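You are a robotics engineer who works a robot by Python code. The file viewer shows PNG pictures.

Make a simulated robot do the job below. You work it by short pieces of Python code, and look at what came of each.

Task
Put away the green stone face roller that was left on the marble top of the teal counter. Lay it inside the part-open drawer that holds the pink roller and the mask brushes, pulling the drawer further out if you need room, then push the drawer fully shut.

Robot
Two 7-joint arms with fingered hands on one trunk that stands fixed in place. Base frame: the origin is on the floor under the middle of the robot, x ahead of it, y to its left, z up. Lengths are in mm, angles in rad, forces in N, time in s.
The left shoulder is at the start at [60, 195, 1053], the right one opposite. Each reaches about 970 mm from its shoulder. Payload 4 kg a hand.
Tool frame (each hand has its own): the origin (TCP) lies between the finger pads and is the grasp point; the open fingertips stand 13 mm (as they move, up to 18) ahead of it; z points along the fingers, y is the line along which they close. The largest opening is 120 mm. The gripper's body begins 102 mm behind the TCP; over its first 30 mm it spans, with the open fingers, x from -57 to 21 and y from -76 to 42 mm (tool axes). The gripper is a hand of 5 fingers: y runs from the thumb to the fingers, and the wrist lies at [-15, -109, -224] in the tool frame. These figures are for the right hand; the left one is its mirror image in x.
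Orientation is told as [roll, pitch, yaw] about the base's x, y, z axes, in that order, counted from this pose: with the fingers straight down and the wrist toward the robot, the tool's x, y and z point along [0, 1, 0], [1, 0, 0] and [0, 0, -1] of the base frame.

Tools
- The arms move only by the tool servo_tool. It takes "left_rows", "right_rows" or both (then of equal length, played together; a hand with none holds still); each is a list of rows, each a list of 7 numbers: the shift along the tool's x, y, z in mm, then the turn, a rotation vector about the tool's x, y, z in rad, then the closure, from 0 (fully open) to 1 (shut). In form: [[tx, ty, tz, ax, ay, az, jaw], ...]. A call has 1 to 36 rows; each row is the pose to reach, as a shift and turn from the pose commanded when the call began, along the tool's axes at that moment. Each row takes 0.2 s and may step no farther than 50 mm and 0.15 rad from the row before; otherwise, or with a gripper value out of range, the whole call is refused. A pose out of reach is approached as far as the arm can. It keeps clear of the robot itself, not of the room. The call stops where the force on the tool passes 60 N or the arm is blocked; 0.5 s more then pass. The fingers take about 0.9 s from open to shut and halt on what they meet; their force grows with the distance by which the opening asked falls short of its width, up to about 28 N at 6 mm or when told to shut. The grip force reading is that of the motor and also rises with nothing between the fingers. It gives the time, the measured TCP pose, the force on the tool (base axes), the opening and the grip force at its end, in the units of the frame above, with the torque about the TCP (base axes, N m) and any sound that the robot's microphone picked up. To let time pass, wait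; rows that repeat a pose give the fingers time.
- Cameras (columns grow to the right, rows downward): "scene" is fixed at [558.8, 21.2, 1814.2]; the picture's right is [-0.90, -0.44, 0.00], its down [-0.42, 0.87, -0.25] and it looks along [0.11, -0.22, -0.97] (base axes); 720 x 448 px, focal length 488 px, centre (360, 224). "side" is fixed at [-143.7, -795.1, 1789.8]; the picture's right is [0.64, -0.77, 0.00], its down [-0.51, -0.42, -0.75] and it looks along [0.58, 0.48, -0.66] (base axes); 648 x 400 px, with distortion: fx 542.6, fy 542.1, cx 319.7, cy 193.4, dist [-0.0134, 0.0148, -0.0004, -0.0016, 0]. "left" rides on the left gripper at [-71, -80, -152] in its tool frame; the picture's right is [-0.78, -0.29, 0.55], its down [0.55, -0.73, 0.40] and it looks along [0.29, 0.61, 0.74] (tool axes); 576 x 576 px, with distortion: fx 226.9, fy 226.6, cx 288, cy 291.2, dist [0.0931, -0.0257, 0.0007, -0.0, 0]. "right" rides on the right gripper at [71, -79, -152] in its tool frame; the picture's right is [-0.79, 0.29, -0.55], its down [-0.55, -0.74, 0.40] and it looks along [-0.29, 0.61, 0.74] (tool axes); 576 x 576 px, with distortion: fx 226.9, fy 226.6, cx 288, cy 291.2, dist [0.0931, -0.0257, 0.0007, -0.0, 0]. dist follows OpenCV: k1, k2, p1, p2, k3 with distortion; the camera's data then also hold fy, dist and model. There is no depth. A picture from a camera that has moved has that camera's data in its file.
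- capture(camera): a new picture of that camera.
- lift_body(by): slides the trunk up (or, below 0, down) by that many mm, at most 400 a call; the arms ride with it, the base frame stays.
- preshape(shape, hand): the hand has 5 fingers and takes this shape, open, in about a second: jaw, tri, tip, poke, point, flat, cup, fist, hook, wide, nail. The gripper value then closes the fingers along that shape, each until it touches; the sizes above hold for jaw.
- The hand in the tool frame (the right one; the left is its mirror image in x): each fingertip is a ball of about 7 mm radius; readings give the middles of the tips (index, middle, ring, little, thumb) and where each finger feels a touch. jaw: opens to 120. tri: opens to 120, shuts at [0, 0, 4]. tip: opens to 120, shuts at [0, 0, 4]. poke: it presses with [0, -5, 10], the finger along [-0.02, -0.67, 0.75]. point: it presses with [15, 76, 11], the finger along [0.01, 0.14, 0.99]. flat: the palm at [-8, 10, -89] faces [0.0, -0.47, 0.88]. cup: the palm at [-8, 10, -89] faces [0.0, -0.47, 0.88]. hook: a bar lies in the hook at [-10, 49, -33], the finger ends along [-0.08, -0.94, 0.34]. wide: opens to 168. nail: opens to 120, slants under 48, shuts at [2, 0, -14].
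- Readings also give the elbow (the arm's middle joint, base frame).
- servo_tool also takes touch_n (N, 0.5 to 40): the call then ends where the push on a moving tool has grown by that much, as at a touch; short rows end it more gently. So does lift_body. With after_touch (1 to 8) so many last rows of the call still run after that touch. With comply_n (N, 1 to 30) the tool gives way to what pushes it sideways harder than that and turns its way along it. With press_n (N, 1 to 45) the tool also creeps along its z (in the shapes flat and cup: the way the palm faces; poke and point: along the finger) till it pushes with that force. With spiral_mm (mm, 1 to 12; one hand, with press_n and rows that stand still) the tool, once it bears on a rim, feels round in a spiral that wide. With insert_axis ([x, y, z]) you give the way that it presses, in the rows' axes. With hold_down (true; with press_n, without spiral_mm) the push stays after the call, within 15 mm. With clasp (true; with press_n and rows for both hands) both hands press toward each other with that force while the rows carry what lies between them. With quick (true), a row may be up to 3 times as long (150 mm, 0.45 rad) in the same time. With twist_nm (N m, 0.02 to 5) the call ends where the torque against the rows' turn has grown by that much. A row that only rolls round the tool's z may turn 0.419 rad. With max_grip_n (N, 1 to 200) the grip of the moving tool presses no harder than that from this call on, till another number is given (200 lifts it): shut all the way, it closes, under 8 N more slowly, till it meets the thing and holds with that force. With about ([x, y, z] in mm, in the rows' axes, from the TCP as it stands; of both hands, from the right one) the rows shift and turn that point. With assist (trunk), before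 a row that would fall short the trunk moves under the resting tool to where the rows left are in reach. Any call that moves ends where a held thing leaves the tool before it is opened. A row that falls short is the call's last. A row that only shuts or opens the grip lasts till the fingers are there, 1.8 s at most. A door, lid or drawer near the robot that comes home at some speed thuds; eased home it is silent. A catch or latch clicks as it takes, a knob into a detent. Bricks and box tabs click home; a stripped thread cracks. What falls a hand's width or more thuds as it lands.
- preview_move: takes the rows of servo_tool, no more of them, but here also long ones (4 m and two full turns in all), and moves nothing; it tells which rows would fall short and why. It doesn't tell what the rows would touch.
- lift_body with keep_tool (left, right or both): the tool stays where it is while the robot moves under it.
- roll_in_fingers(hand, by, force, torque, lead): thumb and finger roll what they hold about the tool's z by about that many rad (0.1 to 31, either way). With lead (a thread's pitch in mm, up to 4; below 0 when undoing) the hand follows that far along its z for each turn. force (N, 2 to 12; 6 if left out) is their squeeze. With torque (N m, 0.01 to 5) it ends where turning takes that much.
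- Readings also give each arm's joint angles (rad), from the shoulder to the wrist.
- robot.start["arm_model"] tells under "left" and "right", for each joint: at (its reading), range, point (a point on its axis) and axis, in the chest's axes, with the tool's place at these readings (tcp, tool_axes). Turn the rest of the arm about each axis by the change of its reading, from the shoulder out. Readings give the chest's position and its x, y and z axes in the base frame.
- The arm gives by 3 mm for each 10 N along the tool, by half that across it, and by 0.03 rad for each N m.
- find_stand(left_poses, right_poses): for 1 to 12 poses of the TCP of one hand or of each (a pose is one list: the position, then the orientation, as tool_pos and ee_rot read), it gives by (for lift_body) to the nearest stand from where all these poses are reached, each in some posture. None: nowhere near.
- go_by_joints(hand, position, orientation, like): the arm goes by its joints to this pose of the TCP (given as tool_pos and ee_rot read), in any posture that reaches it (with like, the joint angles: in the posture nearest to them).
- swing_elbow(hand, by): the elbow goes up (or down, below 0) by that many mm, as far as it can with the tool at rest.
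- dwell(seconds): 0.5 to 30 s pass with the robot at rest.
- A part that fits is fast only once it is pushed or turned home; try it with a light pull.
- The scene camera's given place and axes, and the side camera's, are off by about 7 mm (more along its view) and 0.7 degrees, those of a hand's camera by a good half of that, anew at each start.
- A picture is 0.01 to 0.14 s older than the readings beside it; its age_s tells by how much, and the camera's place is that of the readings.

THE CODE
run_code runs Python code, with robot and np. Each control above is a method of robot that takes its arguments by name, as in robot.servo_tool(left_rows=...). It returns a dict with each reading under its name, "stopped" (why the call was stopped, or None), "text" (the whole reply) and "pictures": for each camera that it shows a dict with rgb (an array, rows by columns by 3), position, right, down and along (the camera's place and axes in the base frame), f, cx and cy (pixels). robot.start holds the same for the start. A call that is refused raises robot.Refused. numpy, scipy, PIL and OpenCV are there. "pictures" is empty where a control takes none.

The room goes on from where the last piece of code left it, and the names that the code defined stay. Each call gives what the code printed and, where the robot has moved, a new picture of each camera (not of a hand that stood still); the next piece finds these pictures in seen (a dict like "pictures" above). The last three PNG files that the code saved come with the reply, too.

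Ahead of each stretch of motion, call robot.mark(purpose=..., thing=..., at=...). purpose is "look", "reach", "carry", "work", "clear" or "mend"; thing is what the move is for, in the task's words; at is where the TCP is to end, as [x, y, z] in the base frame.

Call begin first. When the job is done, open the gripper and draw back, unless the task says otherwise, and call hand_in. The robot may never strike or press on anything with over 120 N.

Request:
begin()

```text
The code runs in /workdir/runs/start0.
time: 0.0
left_tool_pos: [650.1, 147.0, 1099.6]
left_ee_rot: [0.0, 0.005, 0.001]
left_contact_force: [-0.6, 0.3, 0.1]
left_torque: [0.01, 0.01, -0.01]
left_opening: 119.8
left_grasp_force: 0.1
left_shape: jaw
left_fingertips: [[-6.3, 66.7, 5.5], [11.2, 67.8, 5.5], [28.0, 68.1, -0.7], [42.7, 68.9, -18.0], [0.1, -66.6, 2.4]]
left_joint angles: [-0.368, 0.297, -0.028, 1.733, -0.771, 0.707, 0.723]
left_elbow: [189.7, 259.8, 1377.5]
right_tool_pos: [532.9, -291.3, 1117.2]
right_ee_rot: [0.001, 0.001, 0.0]
right_contact_force: [-0.2, 0.0, -0.4]
right_torque: [0.0, 0.01, -0.01]
right_opening: 119.6
right_grasp_force: 0.1
right_shape: jaw
right_fingertips: [[6.6, 66.9, 4.8], [-10.6, 66.6, 5.3], [-27.8, 67.7, 0.6], [-43.5, 68.3, -18.6], [-0.2, -67.6, 2.2]]
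right_joint angles: [0.127, -0.106, 0.246, 1.998, -0.541, 0.679, 0.335]
right_elbow: [61.6, -308.9, 1389.6]
trunk travel left (down, up): [-475.0, 115.0]
chest position: [1.4, 0.0, 1053.1]
chest axes: [[1.0, -0.0004, -0.0015], [0.0004, 1.0, 0.0003], [0.0015, -0.0003, 1.0]]
at 0 s; pictures: scene, right, left, side
```

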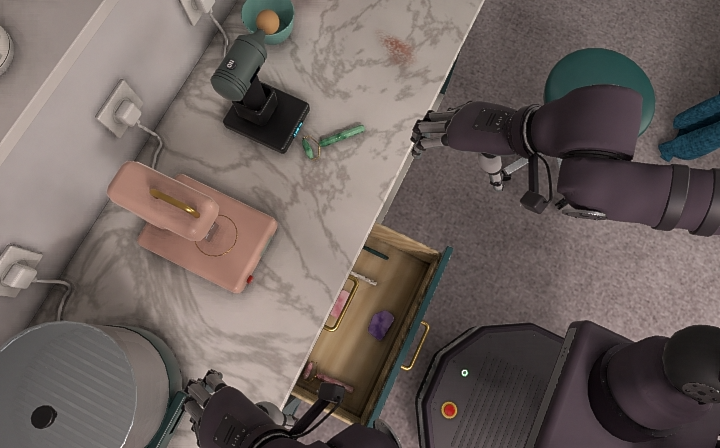

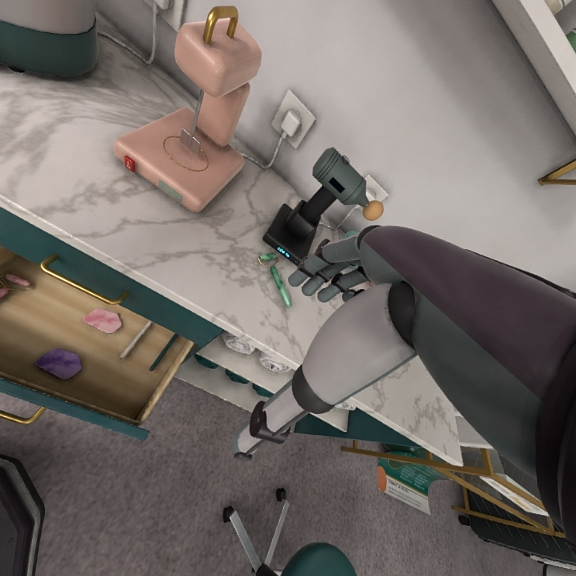

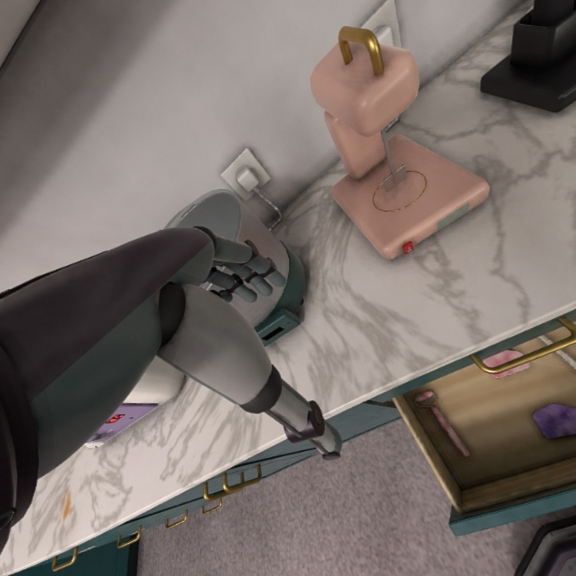

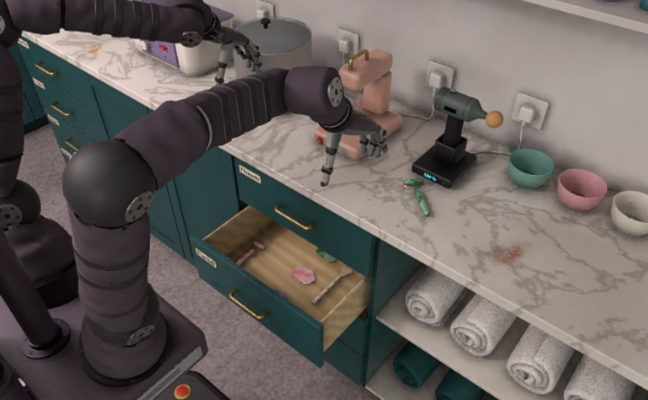

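```python
import cv2, numpy as np
from PIL import Image
S=robot.start
print(S.keys())
for k,v in S['pictures'].items():
    print(k,{a:(b if a!='rgb' else b.shape) for a,b in v.items()})
print(S['arm_model'])
def crop(p,x0,y0,x1,y1,s,name,grid=10):
    im=p['rgb'][y0:y1,x0:x1]
    im=cv2.resize(im,None,fx=s,fy=s,interpolation=cv2.INTER_CUBIC).copy()
    if grid:
        for x in range((x0//grid+1)*grid,x1,grid):
            X=int((x-x0+0.5)*s); cv2.line(im,(X,0),(X,8),(255,255,0),1); 
            if x%(2*grid)==0: cv2.putText(im,str(x),(X-12,22),0,0.4,(255,255,0),1)
        for y in range((y0//grid+1)*grid,y1,grid):
            Y=int((y-y0+0.5)*s); cv2.line(im,(0,Y),(8,Y),(255,255,0),1); 
            if y%(2*grid)==0: cv2.putText(im,str(y),(10,Y+4),0,0.4,(255,255,0),1)
    Image.fromarray(im).save(name)
P=S['pictures']
crop(P['scene'],270,90,400,190,8,'a.png')
crop(P['scene'],270,200,480,448,4,'b.png')
crop(P['side'],170,130,460,400,4,'c.png')
```

```text
dict_keys(['stopped', 'text', 'time', 'left_tool_pos', 'left_ee_rot', 'left_contact_force', 'left_torque', 'left_opening', 'left_grasp_force', 'left_shape', 'left_fingertips', 'left_joint angles', 'left_elbow', 'right_tool_pos', 'right_ee_rot', 'right_contact_force', 'right_torque', 'right_opening', 'right_grasp_force', 'right_shape', 'right_fingertips', 'right_joint angles', 'right_elbow', 'trunk travel left (down, up)', 'chest position', 'chest axes', 'pictures', 'arm_model'])
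scene {'position': array([ 558.8,   21.2, 1814.2]), 'right': array([-0.899, -0.438,  0.   ]), 'down': array([-0.4243,  0.871 , -0.2474]), 'along': array([ 0.1084, -0.2224, -0.9689]), 'f': 487.5, 'cx': 360.0, 'cy': 224.0, 'age_s': 0.113, 'rgb': (448, 720, 3)}
right {'position': array([ 453.4, -221.5, 1269.8]), 'right': array([ 0.2905, -0.7857,  0.5461]), 'down': array([-0.7358, -0.5483, -0.3974]), 'along': array([ 0.6117, -0.2864, -0.7375]), 'f': 226.9, 'cx': 288.0, 'cy': 291.2, 'fy': 226.6, 'dist': array([ 0.0931, -0.0257,  0.0007, -0.    ,  0.    ]), 'model': 'radial', 'age_s': 0.118, 'rgb': (576, 576, 3)}
left {'position': array([ 570.2,   76.6, 1253. ]), 'right': array([-0.2922, -0.784 , -0.5478]), 'down': array([-0.7349,  0.5507, -0.3959]), 'along': array([ 0.612 ,  0.2869, -0.737 ]), 'f': 226.9, 'cx': 288.0, 'cy': 291.2, 'fy': 226.6, 'dist': array([ 0.0931, -0.0257,  0.0007, -0.    ,  0.    ]), 'model': 'radial', 'age_s': 0.133, 'rgb': (576, 576, 3)}
side {'position': array([-143.7, -795.1, 1789.8]), 'right': array([ 0.6411, -0.7674,  0.    ]), 'down': array([-0.5051, -0.422 , -0.7528]), 'along': array([ 0.5777,  0.4827, -0.6582]), 'f': 542.6, 'cx': 319.7, 'cy': 193.4, 'fy': 542.1, 'dist': array([-0.0134,  0.0148, -0.0004, -0.0016,  0.    ]), 'model': 'radial', 'age_s': 0.136, 'rgb': (400, 648, 3)}
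{'left': {'at': [-0.36757, 0.29618, -0.02845, 1.73329, -0.77196, 0.70633, 0.72309], 'range': [[-2.25147, 2.25147], [-1.46608, 2.05949], [-2.56563, 2.56563], [0.03491, 2.56563], [-2.86234, 2.86234], [-2.00713, 2.00713], [-3.00197, 3.00197]], 'point': [[58.6, 137.9, -155.8], [58.4, 195.0, 0.3], [87.0, 219.2, 99.1], [187.9, 260.9, 323.5], [299.3, 218.4, 321.8], [537.3, 163.6, 272.4], [579.5, 163.6, 216.6]], 'axis': [[-0.0014, 0.3432, 0.9393], [0.3599, 0.8765, -0.3197], [-0.271, -0.2297, -0.9348], [0.3344, 0.8882, -0.3152], [-0.8469, 0.4299, 0.313], [0.528, 0.7497, 0.3991], [-0.6034, 0.0005, 0.7974]], 'slides': [False, False, False, False, False, False, False], 'tcp': [646.3, 148.5, 49.0], 'tool_axes': [[0.0004, 1.0, -0.0003], [1.0, -0.0004, 0.002], [0.002, -0.0003, -1.0]]}, 'right': {'at': [0.12811, -0.10594, 0.24679, 1.99875, -0.54088, 0.67823, 0.3351], 'range': [[-2.25147, 2.25147], [-1.46608, 2.05949], [-2.56563, 2.56563], [0.03491, 2.56563], [-2.86234, 2.86234], [-2.00713, 2.00713], [-3.00197, 3.00197]], 'point': [[58.6, -137.4, -155.7], [58.4, -194.3, 0.4], [47.2, -229.0, 99.6], [58.2, -307.0, 336.4], [176.6, -293.7, 340.9], [420.3, -305.4, 290.4], [462.5, -305.4, 234.6]], 'axis': [[0.0014, 0.3426, -0.9395], [0.1272, 0.9318, 0.34], [-0.1063, -0.328, 0.9387], [-0.1176, 0.9415, 0.3157], [0.9424, 0.206, -0.2635], [-0.262, 0.9444, -0.1986], [0.6034, -0.0003, -0.7975]], 'slides': [False, False, False, False, False, False, False], 'tcp': [529.3, -290.5, 66.9], 'tool_axes': [[0.0002, 1.0, -0.0002], [1.0, -0.0002, 0.002], [0.002, -0.0002, -1.0]]}}
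at 0 s; pictures: a.png, b.png, c.png
```

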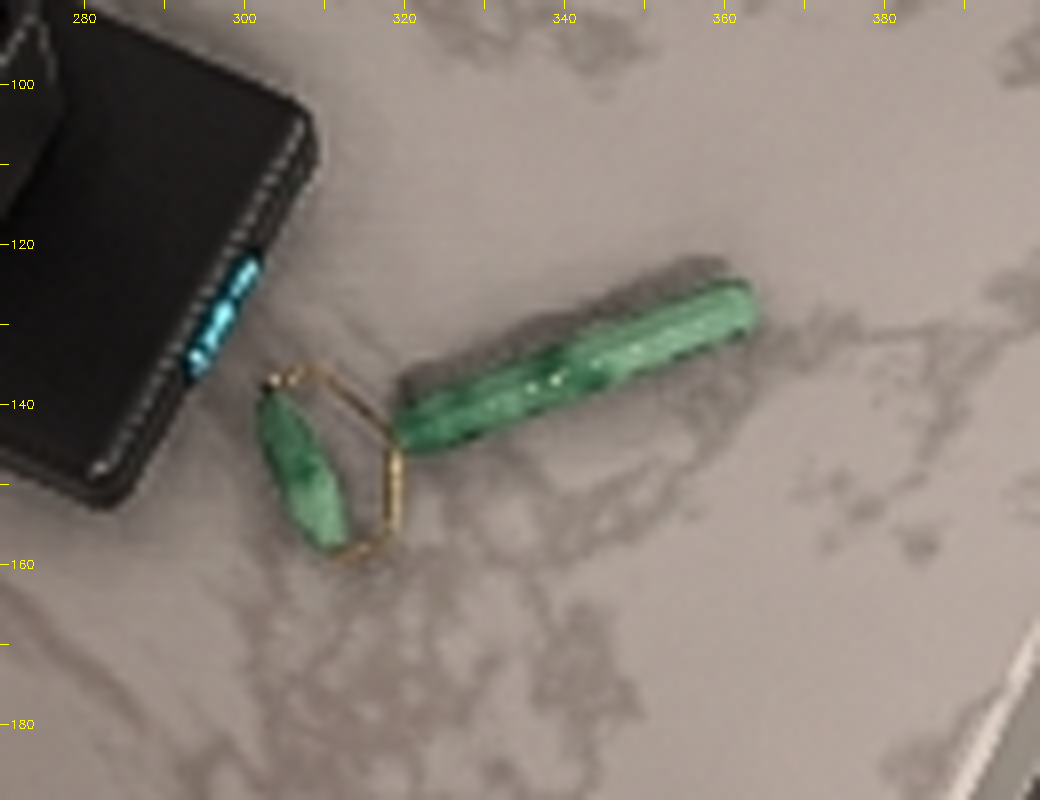

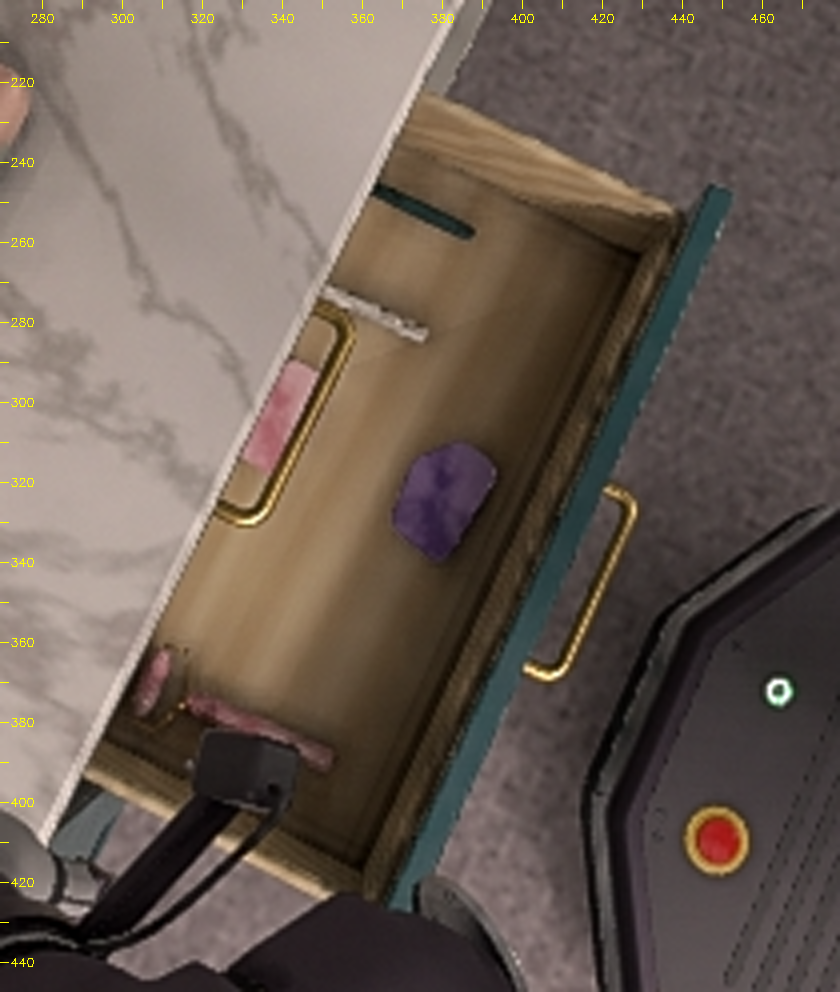

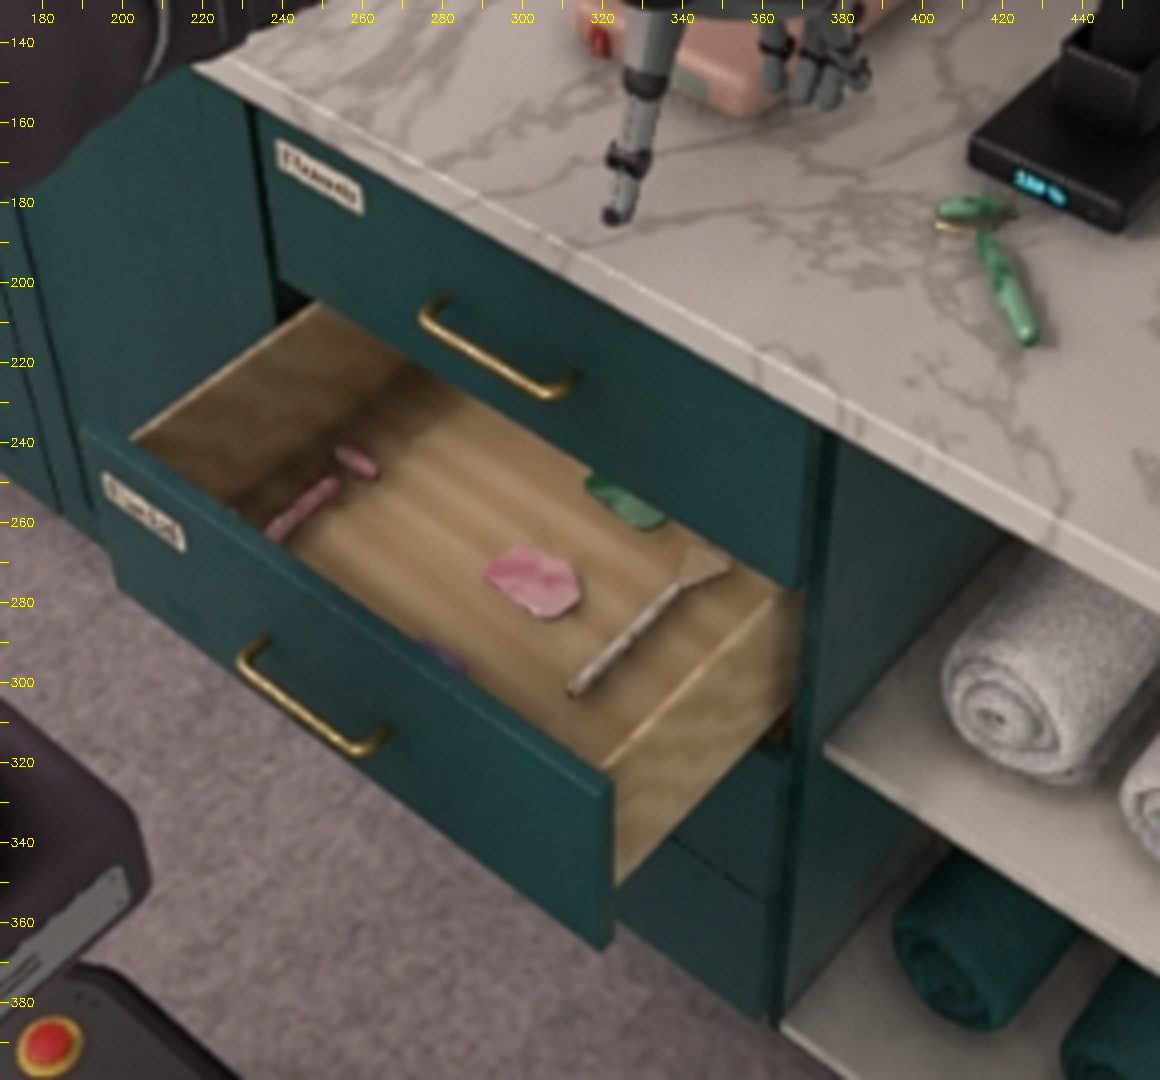

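```python
crop(P['right'],230,220,330,320,9,'a.png')
crop(P['right'],0,220,240,460,4,'b.png')
crop(P['left'],376,300,576,550,4,'c.png')
```

```text
at 0 s; pictures: a.png, b.png, c.png
```

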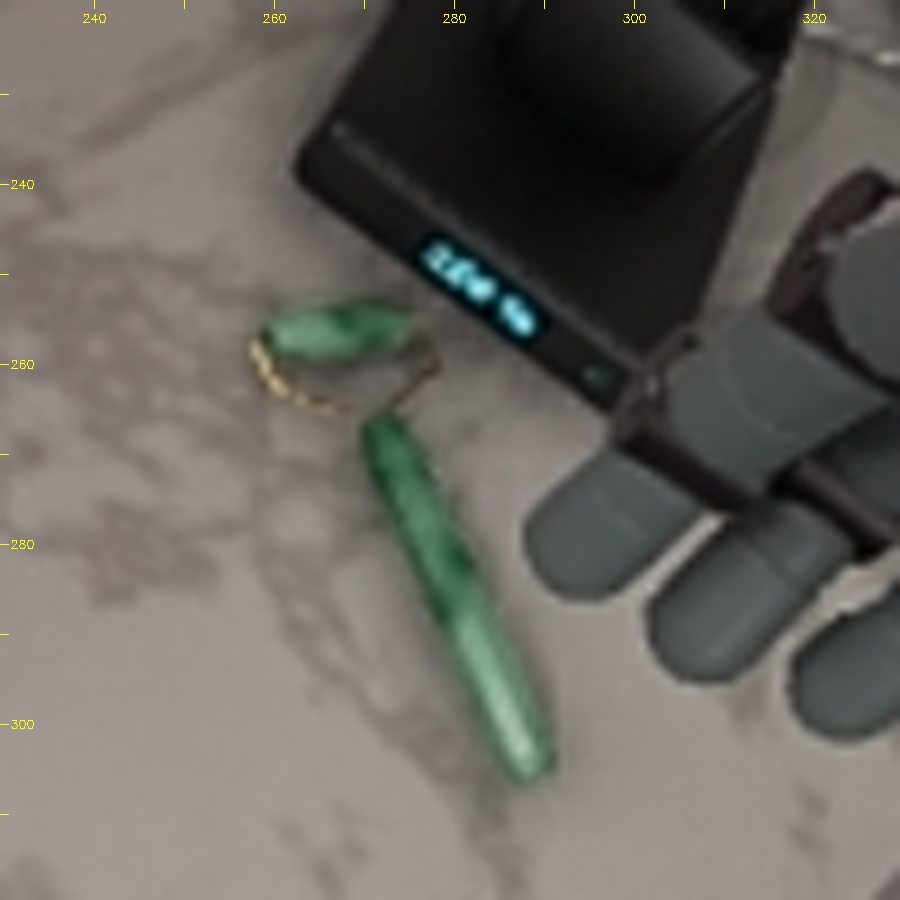

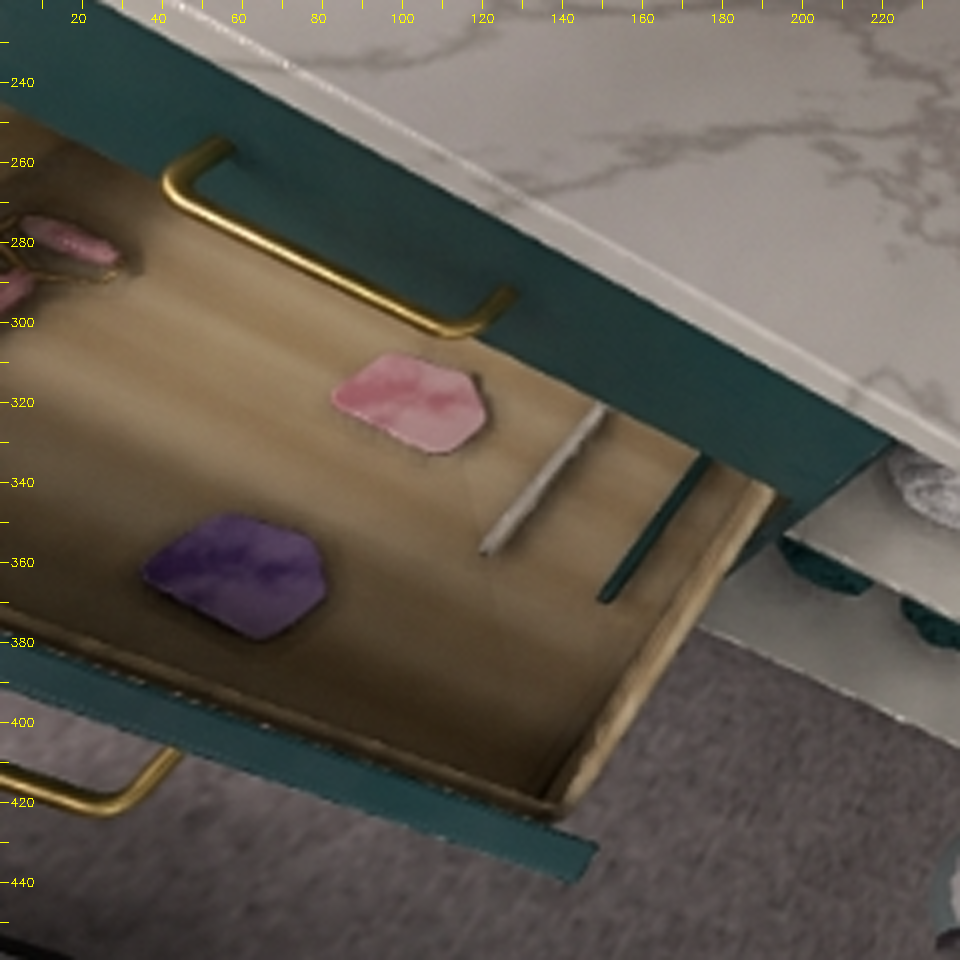

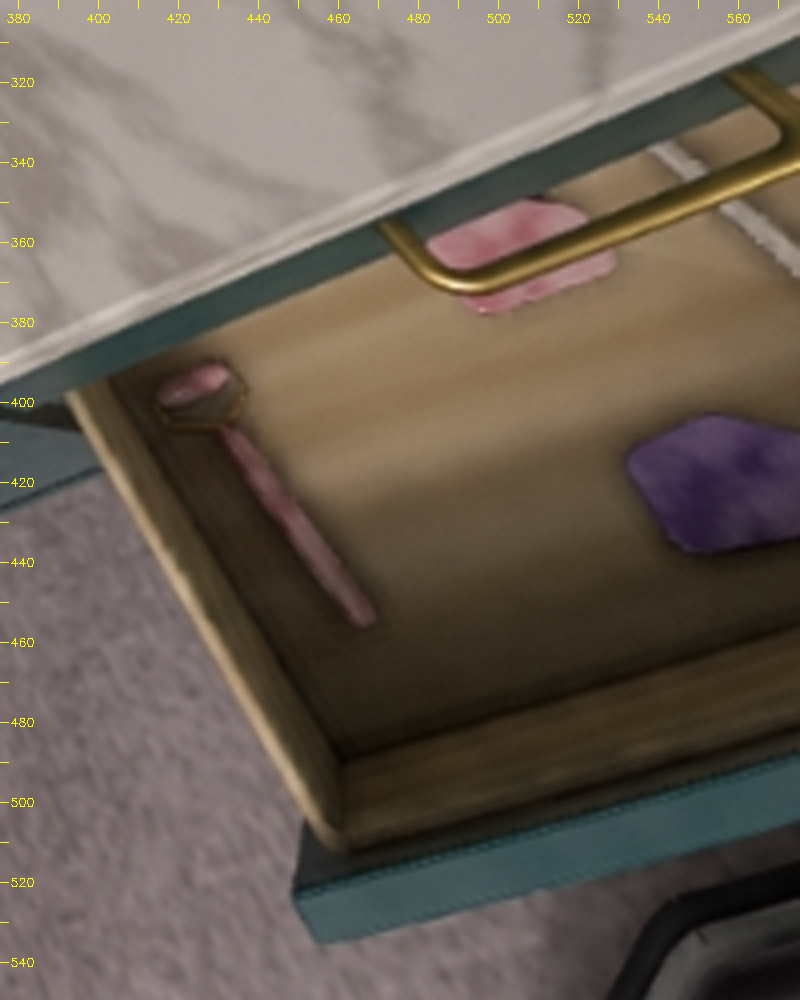

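```python
def ray(p,u,v):
    fx=p['f']; fy=p.get('fy',fx)
    K=np.array([[fx,0,p['cx']],[0,fy,p['cy']],[0,0,1]])
    d=np.array(p.get('dist',np.zeros(5)),float)
    x=cv2.undistortPointsIter(np.array([[[u,v]]],float),K,d,None,None,(3,100,1e-9))[0,0]
    r=p['right']*x[0]+p['down']*x[1]+p['along']
    return np.array(p['position'],float), r/np.linalg.norm(r)
def proj(p,X):
    X=np.atleast_2d(X)-p['position']
    c=np.stack([X@p['right'],X@p['down'],X@p['along']],1)
    fx=p['f']; fy=p.get('fy',fx)
    K=np.array([[fx,0,p['cx']],[0,fy,p['cy']],[0,0,1]])
    d=np.array(p.get('dist',np.zeros(5)),float)
    return cv2.projectPoints(c.astype(float),np.zeros(3),np.zeros(3),K,d)[0][:,0]
def tri(obs):
    A=np.zeros((3,3));b=np.zeros(3);R=[]
    for p,u,v in obs:
        o,r=ray(p,u,v);M=np.eye(3)-np.outer(r,r);A+=M;b+=M@o;R.append((o,M))
    X=np.linalg.solve(A,b)
    return X.round(1),[round(float(np.linalg.norm(M@(X-o))),1) for o,M in R]
def onz(p,u,v,z):
    o,r=ray(p,u,v);return (o+r*(z-o[2])/r[2]).round(1)
sc,sd,rc,lc=P['scene'],P['side'],P['right'],P['left']
pts={
'handle end':[(sc,363.5,127.5),(sd,427,214.5),(rc,288.7,305.5)],
'handle neck':[(sc,319.5,144),(sd,415.5,187),(rc,271.5,266)],
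'head':[(sc,307,148.5),(sd,413,181),(rc,267.5,256)],
'purple':[(sc,380,324.5),(rc,59,363)],
'pink stone':[(sd,303,274.5),(rc,102,320),(lc,506,363)],
'white brush end':[(sc,376,283.3),(sd,312,302.5),(rc,120.5,357.5)],
'dark brush end':[(sc,387.5,258),(rc,150,369.5)],
'pink head':[(sc,307.5,370),(sd,258.5,245),(rc,17,279.5),(lc,424,395.5)],
'pink end':[(sc,352,389.5),(lc,467.5,455)],
'front top right outer':[(sc,452.5,248),(sd,319.5,328),(rc,143,440)],
'front top right inner':[(sc,447,245.5),(sd,322.5,325),(rc,149,431)],
'front top left outer':[(sd,190,237),(lc,455,535)],
'front top left inner':[(sd,193,235),(lc,448.5,523)],
'side right top front':[(sc,439,253),(sd,320.5,321),(rc,140,423)],
'side left top front':[(sd,202.5,239),(lc,460,512)],
'upper handle L':[(sc,331,329),(sd,275.5,209),(rc,42.5,266),(lc,490,370.5)],
'upper handle R':[(sc,356.5,282),(sd,307,228),(rc,114,302)],
'lower handle R':[(sc,427,326.5),(sd,260,317),(rc,27,421.5)],
'lower handle L':[(sc,407.5,368),(sd,230,294.5)],
}
for k,o in pts.items(): print(k,*tri(o), [tri([o[i],o[j]])[0].tolist() for i in range(len(o)) for j in range(i+1,len(o))] if len(o)>2 else '')
```

```text
handle end [ 746.  -383.5  887.2] [3.4, 6.9, 6.7] [[748.8, -381.9, 889.6], [749.6, -389.0, 870.9], [742.3, -385.2, 891.8]]
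handle neck [ 811.2 -308.9  889.7] [2.4, 7.8, 6.8] [[812.6, -308.0, 894.4], [814.3, -311.6, 876.1], [809.0, -310.3, 892.6]]
head [ 830.5 -289.8  887.6] [2.6, 7.3, 6.1] [[831.6, -288.9, 891.9], [833.2, -291.8, 875.7], [828.3, -291.5, 890.5]]
purple [529.9 -55.3 480.9] [8.6, 8.6] 
pink stone [640.6 -64.  525.5] [8.0, 6.5, 1.8] [[637.9, -67.6, 533.1], [644.1, -65.3, 524.0], [637.6, -61.5, 524.6]]
white brush end [ 587.7 -150.5  512.7] [6.8, 4.5, 10.8] [[594.3, -149.5, 510.0], [589.4, -150.7, 472.7], [577.6, -156.6, 531.7]]
dark brush end [ 592.4 -230.9  459.6] [6.3, 6.3] 
pink head [646.4 125.2 520.8] [9.5, 4.6, 8.9, 4.9] [[655.5, 128.3, 515.2], [650.2, 132.5, 497.9], [675.3, 148.2, 212.8], [632.4, 108.5, 548.7], [643.7, 121.1, 528.7], [639.6, 124.6, 520.0]]
pink end [538.  100.7 794.4] [1.6, 1.6] 
front top right outer [ 454.3 -290.2  663.7] [7.8, 4.2, 10.6] [[461.2, -288.6, 657.8], [449.1, -302.4, 594.3], [447.6, -293.7, 676.4]]
front top right inner [ 468.4 -290.3  661.1] [7.7, 2.7, 9.7] [[474.7, -288.4, 655.7], [464.9, -304.0, 587.7], [461.5, -293.6, 673.8]]
front top left outer [450.6 189.8 673.7] [3.5, 3.5] 
front top left inner [463.2 191.1 670.9] [2.7, 2.7] 
side right top front [ 478.  -269.9  647.3] [7.9, 7.0, 12.4] [[486.1, -268.5, 641.4], [473.6, -279.6, 575.8], [470.7, -274.7, 662.8]]
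side left top front [472.1 165.3 664.7] [5.3, 5.3] 
upper handle L [621.6   8.8 764.2] [10.1, 4.6, 8.1, 6.2] [[631.2, 12.5, 759.4], [626.7, 15.3, 741.1], [621.8, 11.0, 785.8], [607.8, -5.9, 787.6], [618.3, 5.3, 771.2], [614.4, 7.2, 764.8]]
upper handle R [ 623.8 -103.1  758.3] [3.6, 6.2, 8.7] [[628.5, -102.5, 759.1], [624.9, -101.1, 736.9], [613.0, -111.8, 776.7]]
lower handle R [ 425.  -103.4  575. ] [8.0, 5.5, 11.7] [[432.4, -101.1, 567.9], [420.5, -100.9, 546.8], [417.9, -112.0, 594.4]]
lower handle L [433.   13.  572.2] [1.6, 1.6]
at 0 s; pictures: none, as the robot has not moved
```

```python
from scipy.spatial.transform import Rotation as Rot
R0=np.array([[0,1,0],[1,0,0],[0,0,-1.]]).T
def Rof(rpy): return Rot.from_euler('xyz',rpy).as_matrix()@R0
def tipsW(r,h):
    return np.array(r[h+'_tool_pos'])+np.array(r[h+'_fingertips'])@Rof(r[h+'_ee_rot']).T
def cropm(p,x0,y0,x1,y1,s,marks,grid=10):
    crop(p,x0,y0,x1,y1,s,'t.png',grid)
    im=np.array(Image.open('t.png'))
    for i,(u,v) in enumerate(marks):
        c=(int((u-x0+.5)*s),int((v-y0+.5)*s))
        cv2.circle(im,c,3,(255,0,0),-1); cv2.putText(im,str(i),(c[0]+4,c[1]-4),0,.4,(255,0,0),1)
    return im
TR,TL=tipsW(S,'right'),tipsW(S,'left')
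for n,p in P.items(): print(n,proj(p,TR).round(1).tolist(),proj(p,TL).round(1).tolist())
a=cropm(sc,400,100,520,200,6,proj(sc,TR)); b=cropm(sc,175,348,295,448,6,proj(sc,TL))
Image.fromarray(np.hstack([a,b])).save('a.png')
a=cropm(sd,300,100,400,200,7,proj(sd,TR)); b=cropm(sd,190,10,290,110,7,proj(sd,TL))
Image.fromarray(np.hstack([a,b])).save('b.png')
a=cropm(rc,220,240,380,470,4,proj(rc,TR)); b=cropm(lc,196,240,356,470,4,proj(lc,TL))
Image.fromarray(np.hstack([a,b])).save('c.png')
import os; os.remove('t.png')
```

```text
scene [[422.9, 152.6], [427.6, 143.5], [431.9, 132.8], [437.5, 118.6], [506.2, 184.5]] [[222.4, 376.5], [215.5, 387.8], [207.9, 399.6], [197.9, 411.0], [303.7, 425.4]]
right [[294.3, 280.6], [307.2, 290.6], [323.2, 297.2], [348.5, 298.1], [244.6, 442.7]] [[25.8, 14.5], [68.7, 62.8], [180.8, 179.7], [522.8, 549.4], [3964.6, 2728.6]]
left [[-23689809.0, 11102931.7], [-132705857.1, 63116811.6], [-11548571135.6, 5710065570.7], [234340558.9, -125715480.5], [35278.1, -5988.5]] [[282.1, 281.8], [268.4, 290.7], [252.1, 297.2], [228.9, 298.0], [330.9, 440.1]]
side [[360.8, 154.3], [367.4, 157.8], [374.7, 159.0], [381.9, 154.3], [321.8, 187.0]] [[255.4, 75.7], [251.0, 73.4], [246.3, 69.2], [242.0, 61.4], [214.9, 94.1]]
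at 0 s; pictures: a.png, b.png, c.png
```

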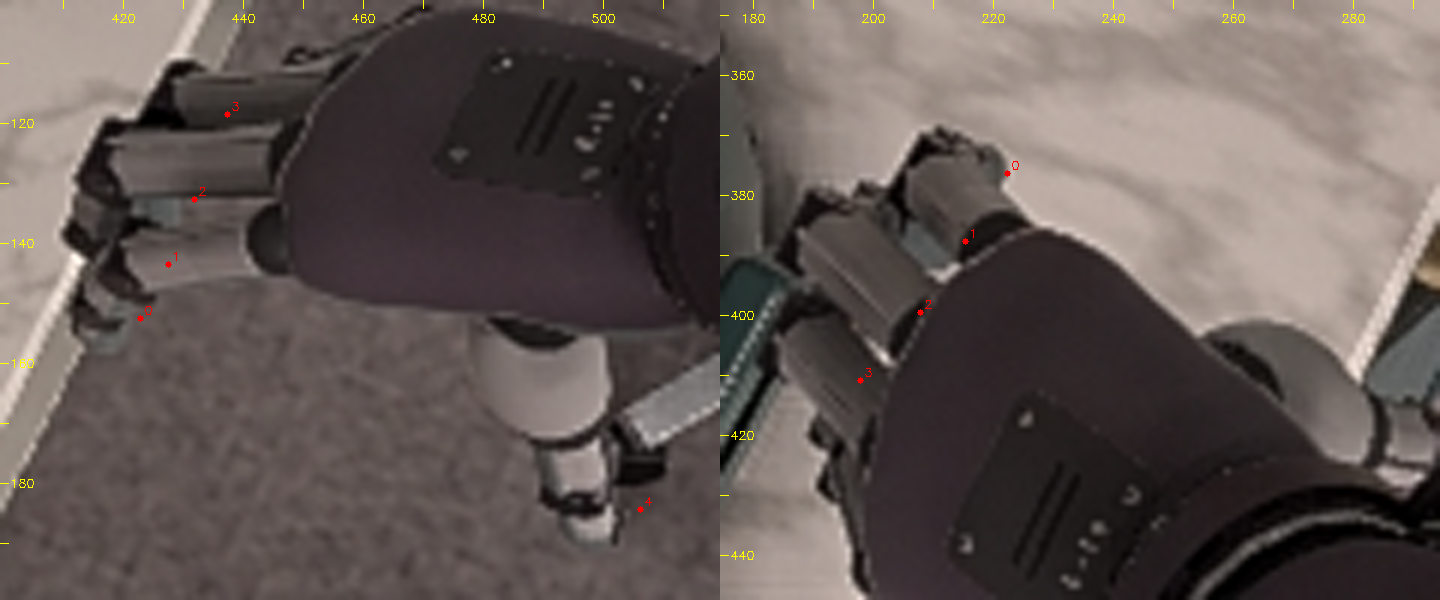

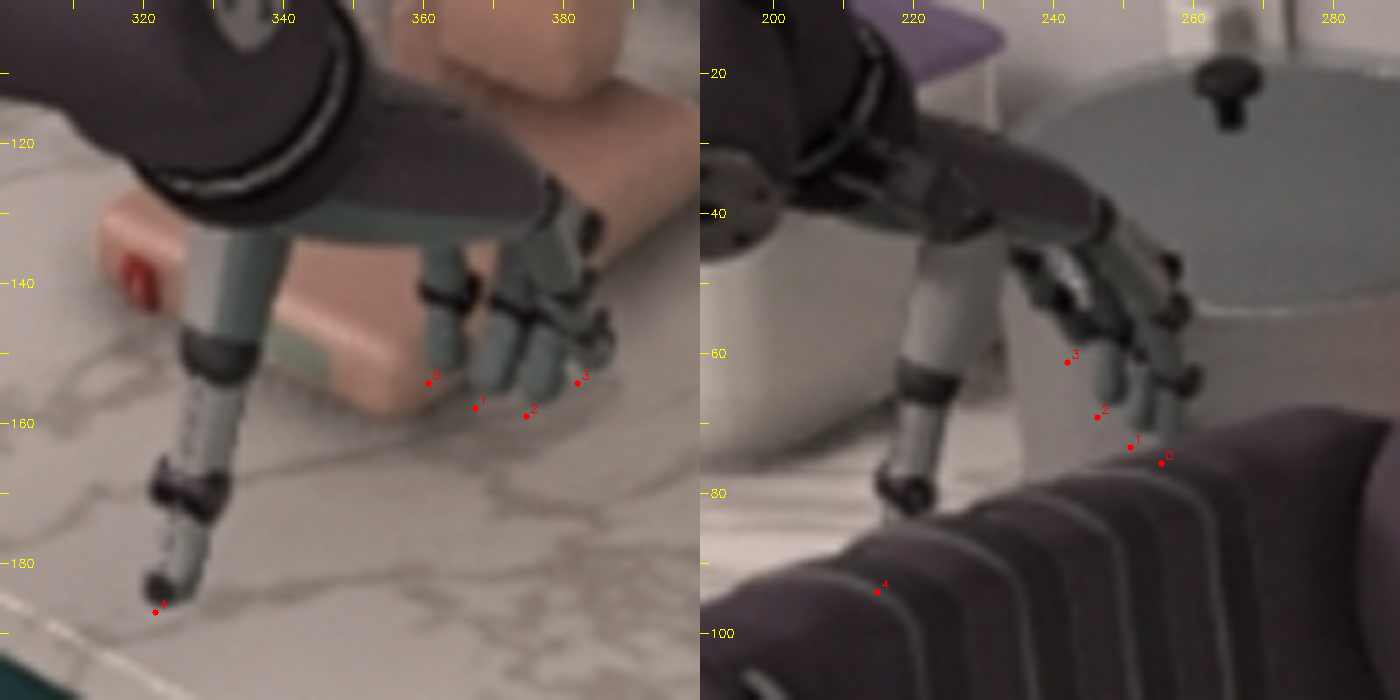

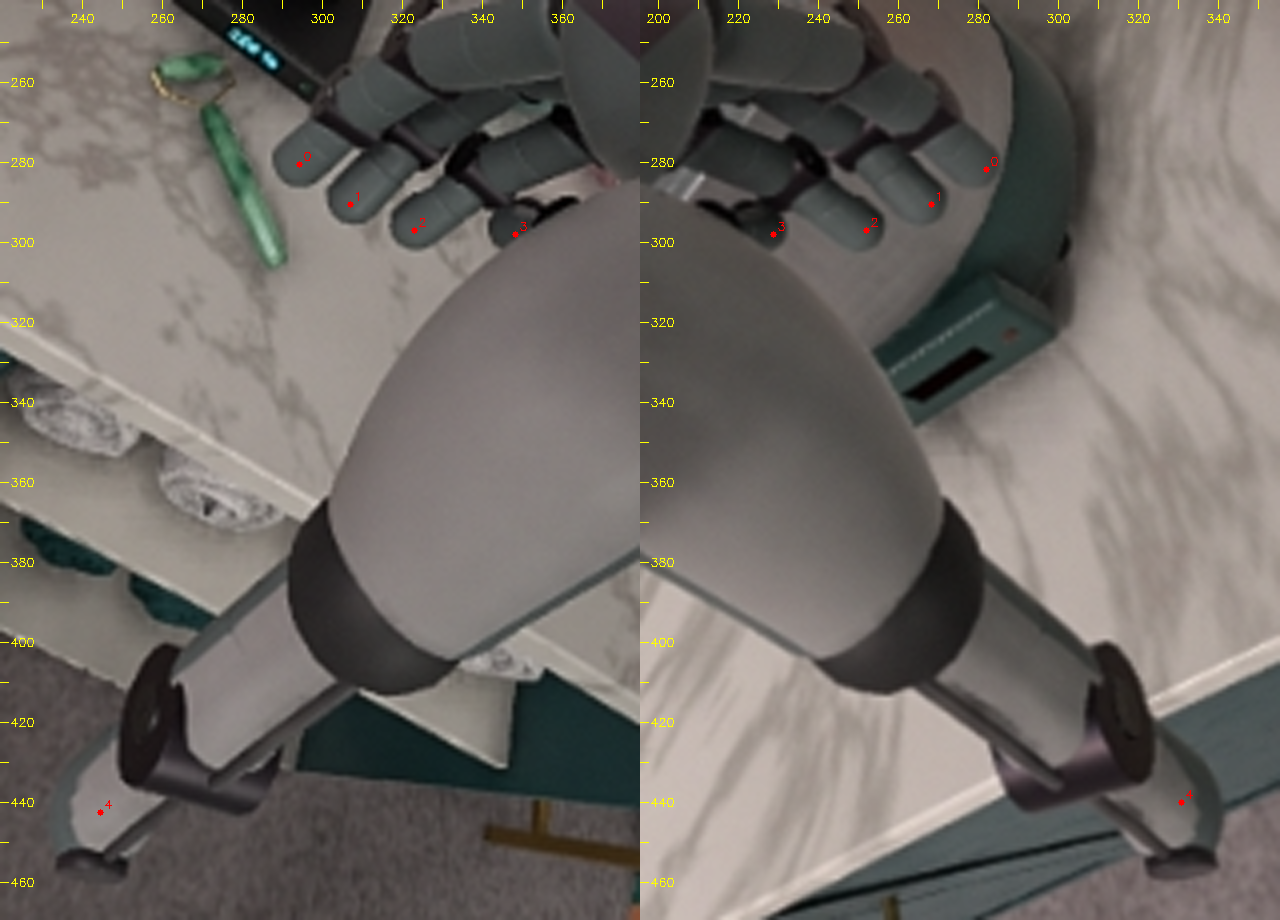

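```python
from scipy.optimize import least_squares
names=['scene','side','right','left']
def adj(p,d):
    q=dict(p); Rm=np.stack([p['right'],p['down'],p['along']],1)
    U,_,Vt=np.linalg.svd(Rm);Rm=U@Vt
    q['position']=p['position']+Rm@d[:3]
    R2=Rm@Rot.from_rotvec(d[3:]).as_matrix()
    q['right'],q['down'],q['along']=R2.T
    return q
idx={id(P[n]):i for i,n in enumerate(names)}
ctrl=[(sc,TR[4],498.5,185,1.5),(sc,TR[0],416.5,153.5,1.5),(sc,TL[0],217.5,376,2.5),
(sd,TR[0],363.3,149,.7),(sd,TR[1],369.8,152.3,.7),(sd,TR[2],376.7,153.7,.7),(sd,TR[3],384.3,149,1),(sd,TR[4],324.3,181.5,1),(sd,TL[2],248,64,1),(sd,TL[1],253,68,1),(sd,TL[0],257.5,70,1.2),
(rc,TR[0],294.3,279.5,1),(rc,TR[1],308,288.7,1),(rc,TR[2],323.7,295.3,1),
(lc,TL[0],280,279.5,1),(lc,TL[1],266,288.5,1),(lc,TL[2],250.5,295.3,1)]
pts['red btn']=[(sc,250.5,279),(sd,319.3,140),(rc,130,165),(lc,408.5,246.5)]
pts['display']=[(sc,297.3,129),(sd,429.5,176),(rc,283,251.7)]
pts['sponge']=[(sc,267.5,21),(sd,494.5,119),(rc,373,210)]
keys=list(pts)
X0=np.array([tri(pts[k])[0] for k in keys])
def res(x):
    D=x[:24].reshape(4,6);X=x[24:].reshape(-1,3)
    C=[adj(P[n],D[i]) for i,n in enumerate(names)]
    r=[]
    for i in range(4):
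        s=np.array([5,5,8,.009,.009,.009]) if i<2 else np.array([2.5,2.5,4,.005,.005,.005])
        r+=list(D[i]/s)
    for p,Xc,u,v,s in ctrl: r+=list((proj(C[idx[id(p)]],Xc)[0]-[u,v])/s)
    for k,Xk in zip(keys,X):
        for p,u,v in pts[k]: r+=list((proj(C[idx[id(p)]],Xk)[0]-[u,v])/0.8)
    g=lambda k:X[keys.index(k)]
    r+=[(g('upper handle L')[2]-g('upper handle R')[2])/2,(g('lower handle L')[2]-g('lower handle R')[2])/2,
        (g('front top right outer')[2]-g('front top left outer')[2])/2,(g('front top right inner')[2]-g('front top left inner')[2])/2,
        (g('side right top front')[2]-g('side left top front')[2])/2,(g('purple')[2]-g('pink stone')[2])/2,(g('pink end')[2]-g('pink head')[2])/3,(g('dark brush end')[2]-g('white brush end')[2])/3]
    return np.array(r)
sol=least_squares(res,np.r_[np.zeros(24),X0.ravel()],loss='soft_l1',x_scale='jac')
D=sol.x[:24].reshape(4,6);X=sol.x[24:].reshape(-1,3)
np.set_printoptions(suppress=True,precision=3,linewidth=150)
print(D, sol.cost)
DD=dict(zip(names,D))
C={n:adj(P[n],DD[n]) for n in names}
for k,Xk in zip(keys,X): print(k,Xk.round(1),[ (proj(C[names[idx[id(p)]]],Xk)[0]-[u,v]).round(1).tolist() for p,u,v in pts[k]])
for p,Xc,u,v,s in ctrl: print(names[idx[id(p)]],(proj(C[names[idx[id(p)]]],Xc)[0]-[u,v]).round(1),end=';')
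```

```text
[[-0.32  -2.485 -8.981 -0.003  0.012 -0.002]
 [ 0.039  3.64   1.909 -0.006 -0.004  0.003]
 [-0.854  1.495  3.23  -0.     0.003  0.001]
 [ 1.727  1.706  4.314 -0.002  0.     0.   ]] 17.05506810303593
handle end [ 737.  -386.2  886.4] [[-0.2, -0.0], [-0.1, -0.1], [0.1, 0.3]]
handle neck [ 801.7 -311.8  888.8] [[-0.2, 0.0], [-0.3, 0.1], [0.3, 0.1]]
head [ 820.9 -292.8  886.6] [[-0.1, -0.2], [-0.1, -0.1], [-0.1, 0.2]]
purple [521.9 -61.1 507.8] [[0.2, -0.0], [-0.0, -0.2]]
pink stone [640.6 -62.4 507.9] [[-0.2, -0.3], [0.6, 0.4], [-0.2, 0.4]]
white brush end [ 578.5 -153.9  509.1] [[0.0, 0.3], [0.4, -0.2], [-0.0, 0.2]]
dark brush end [ 580.4 -230.1  509.3] [[-0.1, 0.2], [0.2, 0.1]]
pink head [641.8 125.8 508.6] [[-0.1, 0.1], [0.5, -0.1], [-0.1, 0.2], [0.0, 0.2]]
pink end [517.1 118.7 508.6] [[-0.1, 0.2], [0.1, -0.1]]
front top right outer [ 445.5 -293.7  658.5] [[0.1, 0.3], [0.1, 0.3], [0.0, -0.2]]
front top right inner [ 460.3 -294.3  655.5] [[-0.1, 0.2], [1.2, 0.3], [-0.4, -0.0]]
front top left outer [445.8 195.5 657.8] [[-0.4, -0.5], [0.2, -0.1]]
front top left inner [458.9 196.5 654.8] [[0.1, -0.5], [0.1, 0.1]]
side right top front [ 468.1 -272.8  645.3] [[0.7, -0.1], [-1.4, -0.0], [0.3, -0.5]]
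side left top front [466.1 172.1 645.7] [[-1.5, 0.2], [0.1, -0.4]]
upper handle L [616.7   7.6 755.7] [[1.6, -0.0], [0.4, -0.1], [-0.1, 0.1], [-0.5, -0.1]]
upper handle R [ 615.9 -106.3  755.4] [[-0.2, -0.6], [-0.3, -0.2], [-0.2, 0.2]]
lower handle R [ 415.7 -105.8  569.6] [[0.1, -0.6], [-0.8, -0.0], [0.0, -0.2]]
lower handle L [417.6   9.2 569.8] [[0.0, 0.3], [0.3, 0.1]]
red btn [792.3  -5.6 897.7] [[-0.6, -0.4], [0.6, 0.4], [-0.2, -0.7], [0.6, 0.6]]
display [ 856.3 -319.5  894.4] [[-0.0, -0.0], [-0.0, 0.0], [-0.0, 0.0]]
sponge [ 946.3 -417.9 1066.2] [[-0.1, 0.1], [-0.0, -0.6], [0.0, 0.5]]
scene [-0.   0.6];scene [0.2 0.3];scene [ 0.4 -1.1];side [-0.1 -0. ];side [0.  0.2];side [ 0.5 -0. ];side [ 0.1 -0.1];side [-0.1  0.3];side [0.2 0.4];side [-0.1  0.6];side [-0.1  0.9];right [ 0.2 -0.7];right [-0.5  0.2];right [0.  0.4];left [ 0.2 -0. ];left [0.3 0.1];left [-0.9 -0.1];
at 0 s; pictures: none, as the robot has not moved
```

```python
sc2,sd2,rc2,lc2=[C[n] for n in names]
print('edge top',onz(sc2,383,200,880),onz(sc2,280.5,410,880),onz(sc2,393,179,880),onz(rc2,71,235.5,880),onz(rc2,213,319,880),onz(sd2,305,191,880),onz(lc2,480,343,880))
def onx(p,u,v,x):
    o,r=ray(p,u,v);return (o+r*(x-o[0])/r[0]).round(1)
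def ony(p,u,v,y):
    o,r=ray(p,u,v);return (o+r*(y-o[1])/r[1]).round(1)
print('upper handle roots',onz(rc2,55.5,256.5,755.5),onz(rc2,127.5,292.5,755.5),onz(sd2,281,204.5,755.5),onz(sd2,313,223.5,755.5))
print('lower handle roots',onz(sd2,235.5,290,569.7),onz(sd2,266,312.5,569.7))
print('upper front low corner',ony(sd2,367,276.5,-294),ony(sd2,239,199,196))
print('front low corner',ony(sd2,319.5,367.5,-294))
print('floor corners',onz(sc2,429,264,503),onz(lc2,461,490,503),onz(rc2,133,417,503))
for n,(u,v) in dict(e1=(361,124.5),e2=(364,130.5),m1=(339,132.5),m2=(342,139.7),n1=(320,141),n2=(322,146.3),h1=(303,138.5),h2=(311.5,158.5),ha=(303.5,149.5),hb=(310.5,146.5),end=(364.5,127)).items(): print(n,onz(sc2,u,v,887))
print('dock',onz(sc2,282.5,153,882),onz(sc2,309,110,882),onz(rc2,262.5,238.5,882),onz(sd2,448.5,187,882),onz(sd2,411.5,169,882))
print('purple',[onz(sc2,u,v,508).tolist() for u,v in [(379,339.5),(368,330),(372,316),(384,310),(393,317),(391,326)]])
print('pink',[onz(rc2,u,v,508).tolist() for u,v in [(82,318),(97,307.5),(116,312),(121,322),(110,333)]])
# rectified top view of drawer floor
def ortho(p,z,xr,yr,s):
    xs=np.arange(xr[1],xr[0],-1/s);ys=np.arange(yr[1],yr[0],-1/s)
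    Y,Xx=np.meshgrid(ys,xs);W=np.stack([Xx.ravel(),Y.ravel(),np.full(Xx.size,z)],1)
    uv=proj(p,W).reshape(*Xx.shape,2).astype(np.float32)
    im=cv2.remap(p['rgb'],uv[...,0],uv[...,1],cv2.INTER_CUBIC).copy()
    st=50 if s<3 else 20
    for x in range(int(np.ceil(xr[0]/st)*st),xr[1],st):
        r=int((xr[1]-x)*s);cv2.line(im,(0,r),(10,r),(255,255,0),1);cv2.putText(im,str(x),(12,r+4),0,.4,(255,255,0),1)
    for y in range(int(np.ceil(yr[0]/st)*st),yr[1],st):
        c=int((yr[1]-y)*s);cv2.line(im,(c,0),(c,10),(255,255,0),1);cv2.putText(im,str(y),(c-12,22),0,.4,(255,255,0),1)
    return im
Image.fromarray(np.vstack([ortho(sc2,506,(400,720),(-320,220),1.8),ortho(rc2,506,(400,720),(-320,220),1.8)])).save('a.png')
Image.fromarray(np.hstack([ortho(sc2,887,(690,900),(-440,-240),3.5),ortho(rc2,887,(690,900),(-440,-240),3.5)])).save('b.png')
```

```text
edge top [ 633.1 -263.4  880. ] [630.3 179.3 880. ] [ 633.9 -312.9  880. ] [632.1 -37.2 880. ] [ 626.1 -262.2  880. ] [ 620.2 -100.4  880. ] [634.   12.4 880. ]
upper handle roots [641.3   8.5 755.5] [ 643.6 -110.8  755.5] [639.2   9.2 755.5] [ 638.9 -108.9  755.5]
lower handle roots [438.2  10.1 569.7] [ 437.9 -109.8  569.7]
upper front low corner [ 639.3 -294.   675.9] [643.1 196.  665.9]
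front low corner [ 443.4 -294.   481.9]
floor corners [ 471.1 -266.9  503. ] [469.8 170.3 503. ] [ 476.3 -262.5  503. ]
e1 [ 744.2 -390.   887. ]
e2 [ 732.6 -380.5  887. ]
m1 [ 777.3 -353.4  887. ]
m2 [ 764.5 -341.8  887. ]
n1 [ 804.  -319.1  887. ]
n2 [ 794.9 -310.4  887. ]
h1 [ 838.1 -308.5  887. ]
h2 [ 802. -277.  887.]
ha [ 825.8 -287.3  887. ]
hb [ 816.  -299.5  887. ]
end [ 735.1 -388.1  887. ]
dock [ 862.5 -262.9  882. ] [ 858.3 -373.5  882. ] [ 863.2 -263.5  882. ] [ 863.3 -373.3  882. ] [ 864.9 -261.   882. ]
purple [[508.3, -24.7, 508.0], [544.9, -34.1, 508.0], [551.1, -71.5, 508.0], [529.1, -99.7, 508.0], [499.8, -93.6, 508.0], [494.6, -70.0, 508.0]]
pink [[625.5, -25.5, 508.0], [663.2, -31.3, 508.0], [673.7, -71.0, 508.0], [656.2, -97.0, 508.0], [620.6, -95.9, 508.0]]
at 0 s; pictures: a.png, b.png
```

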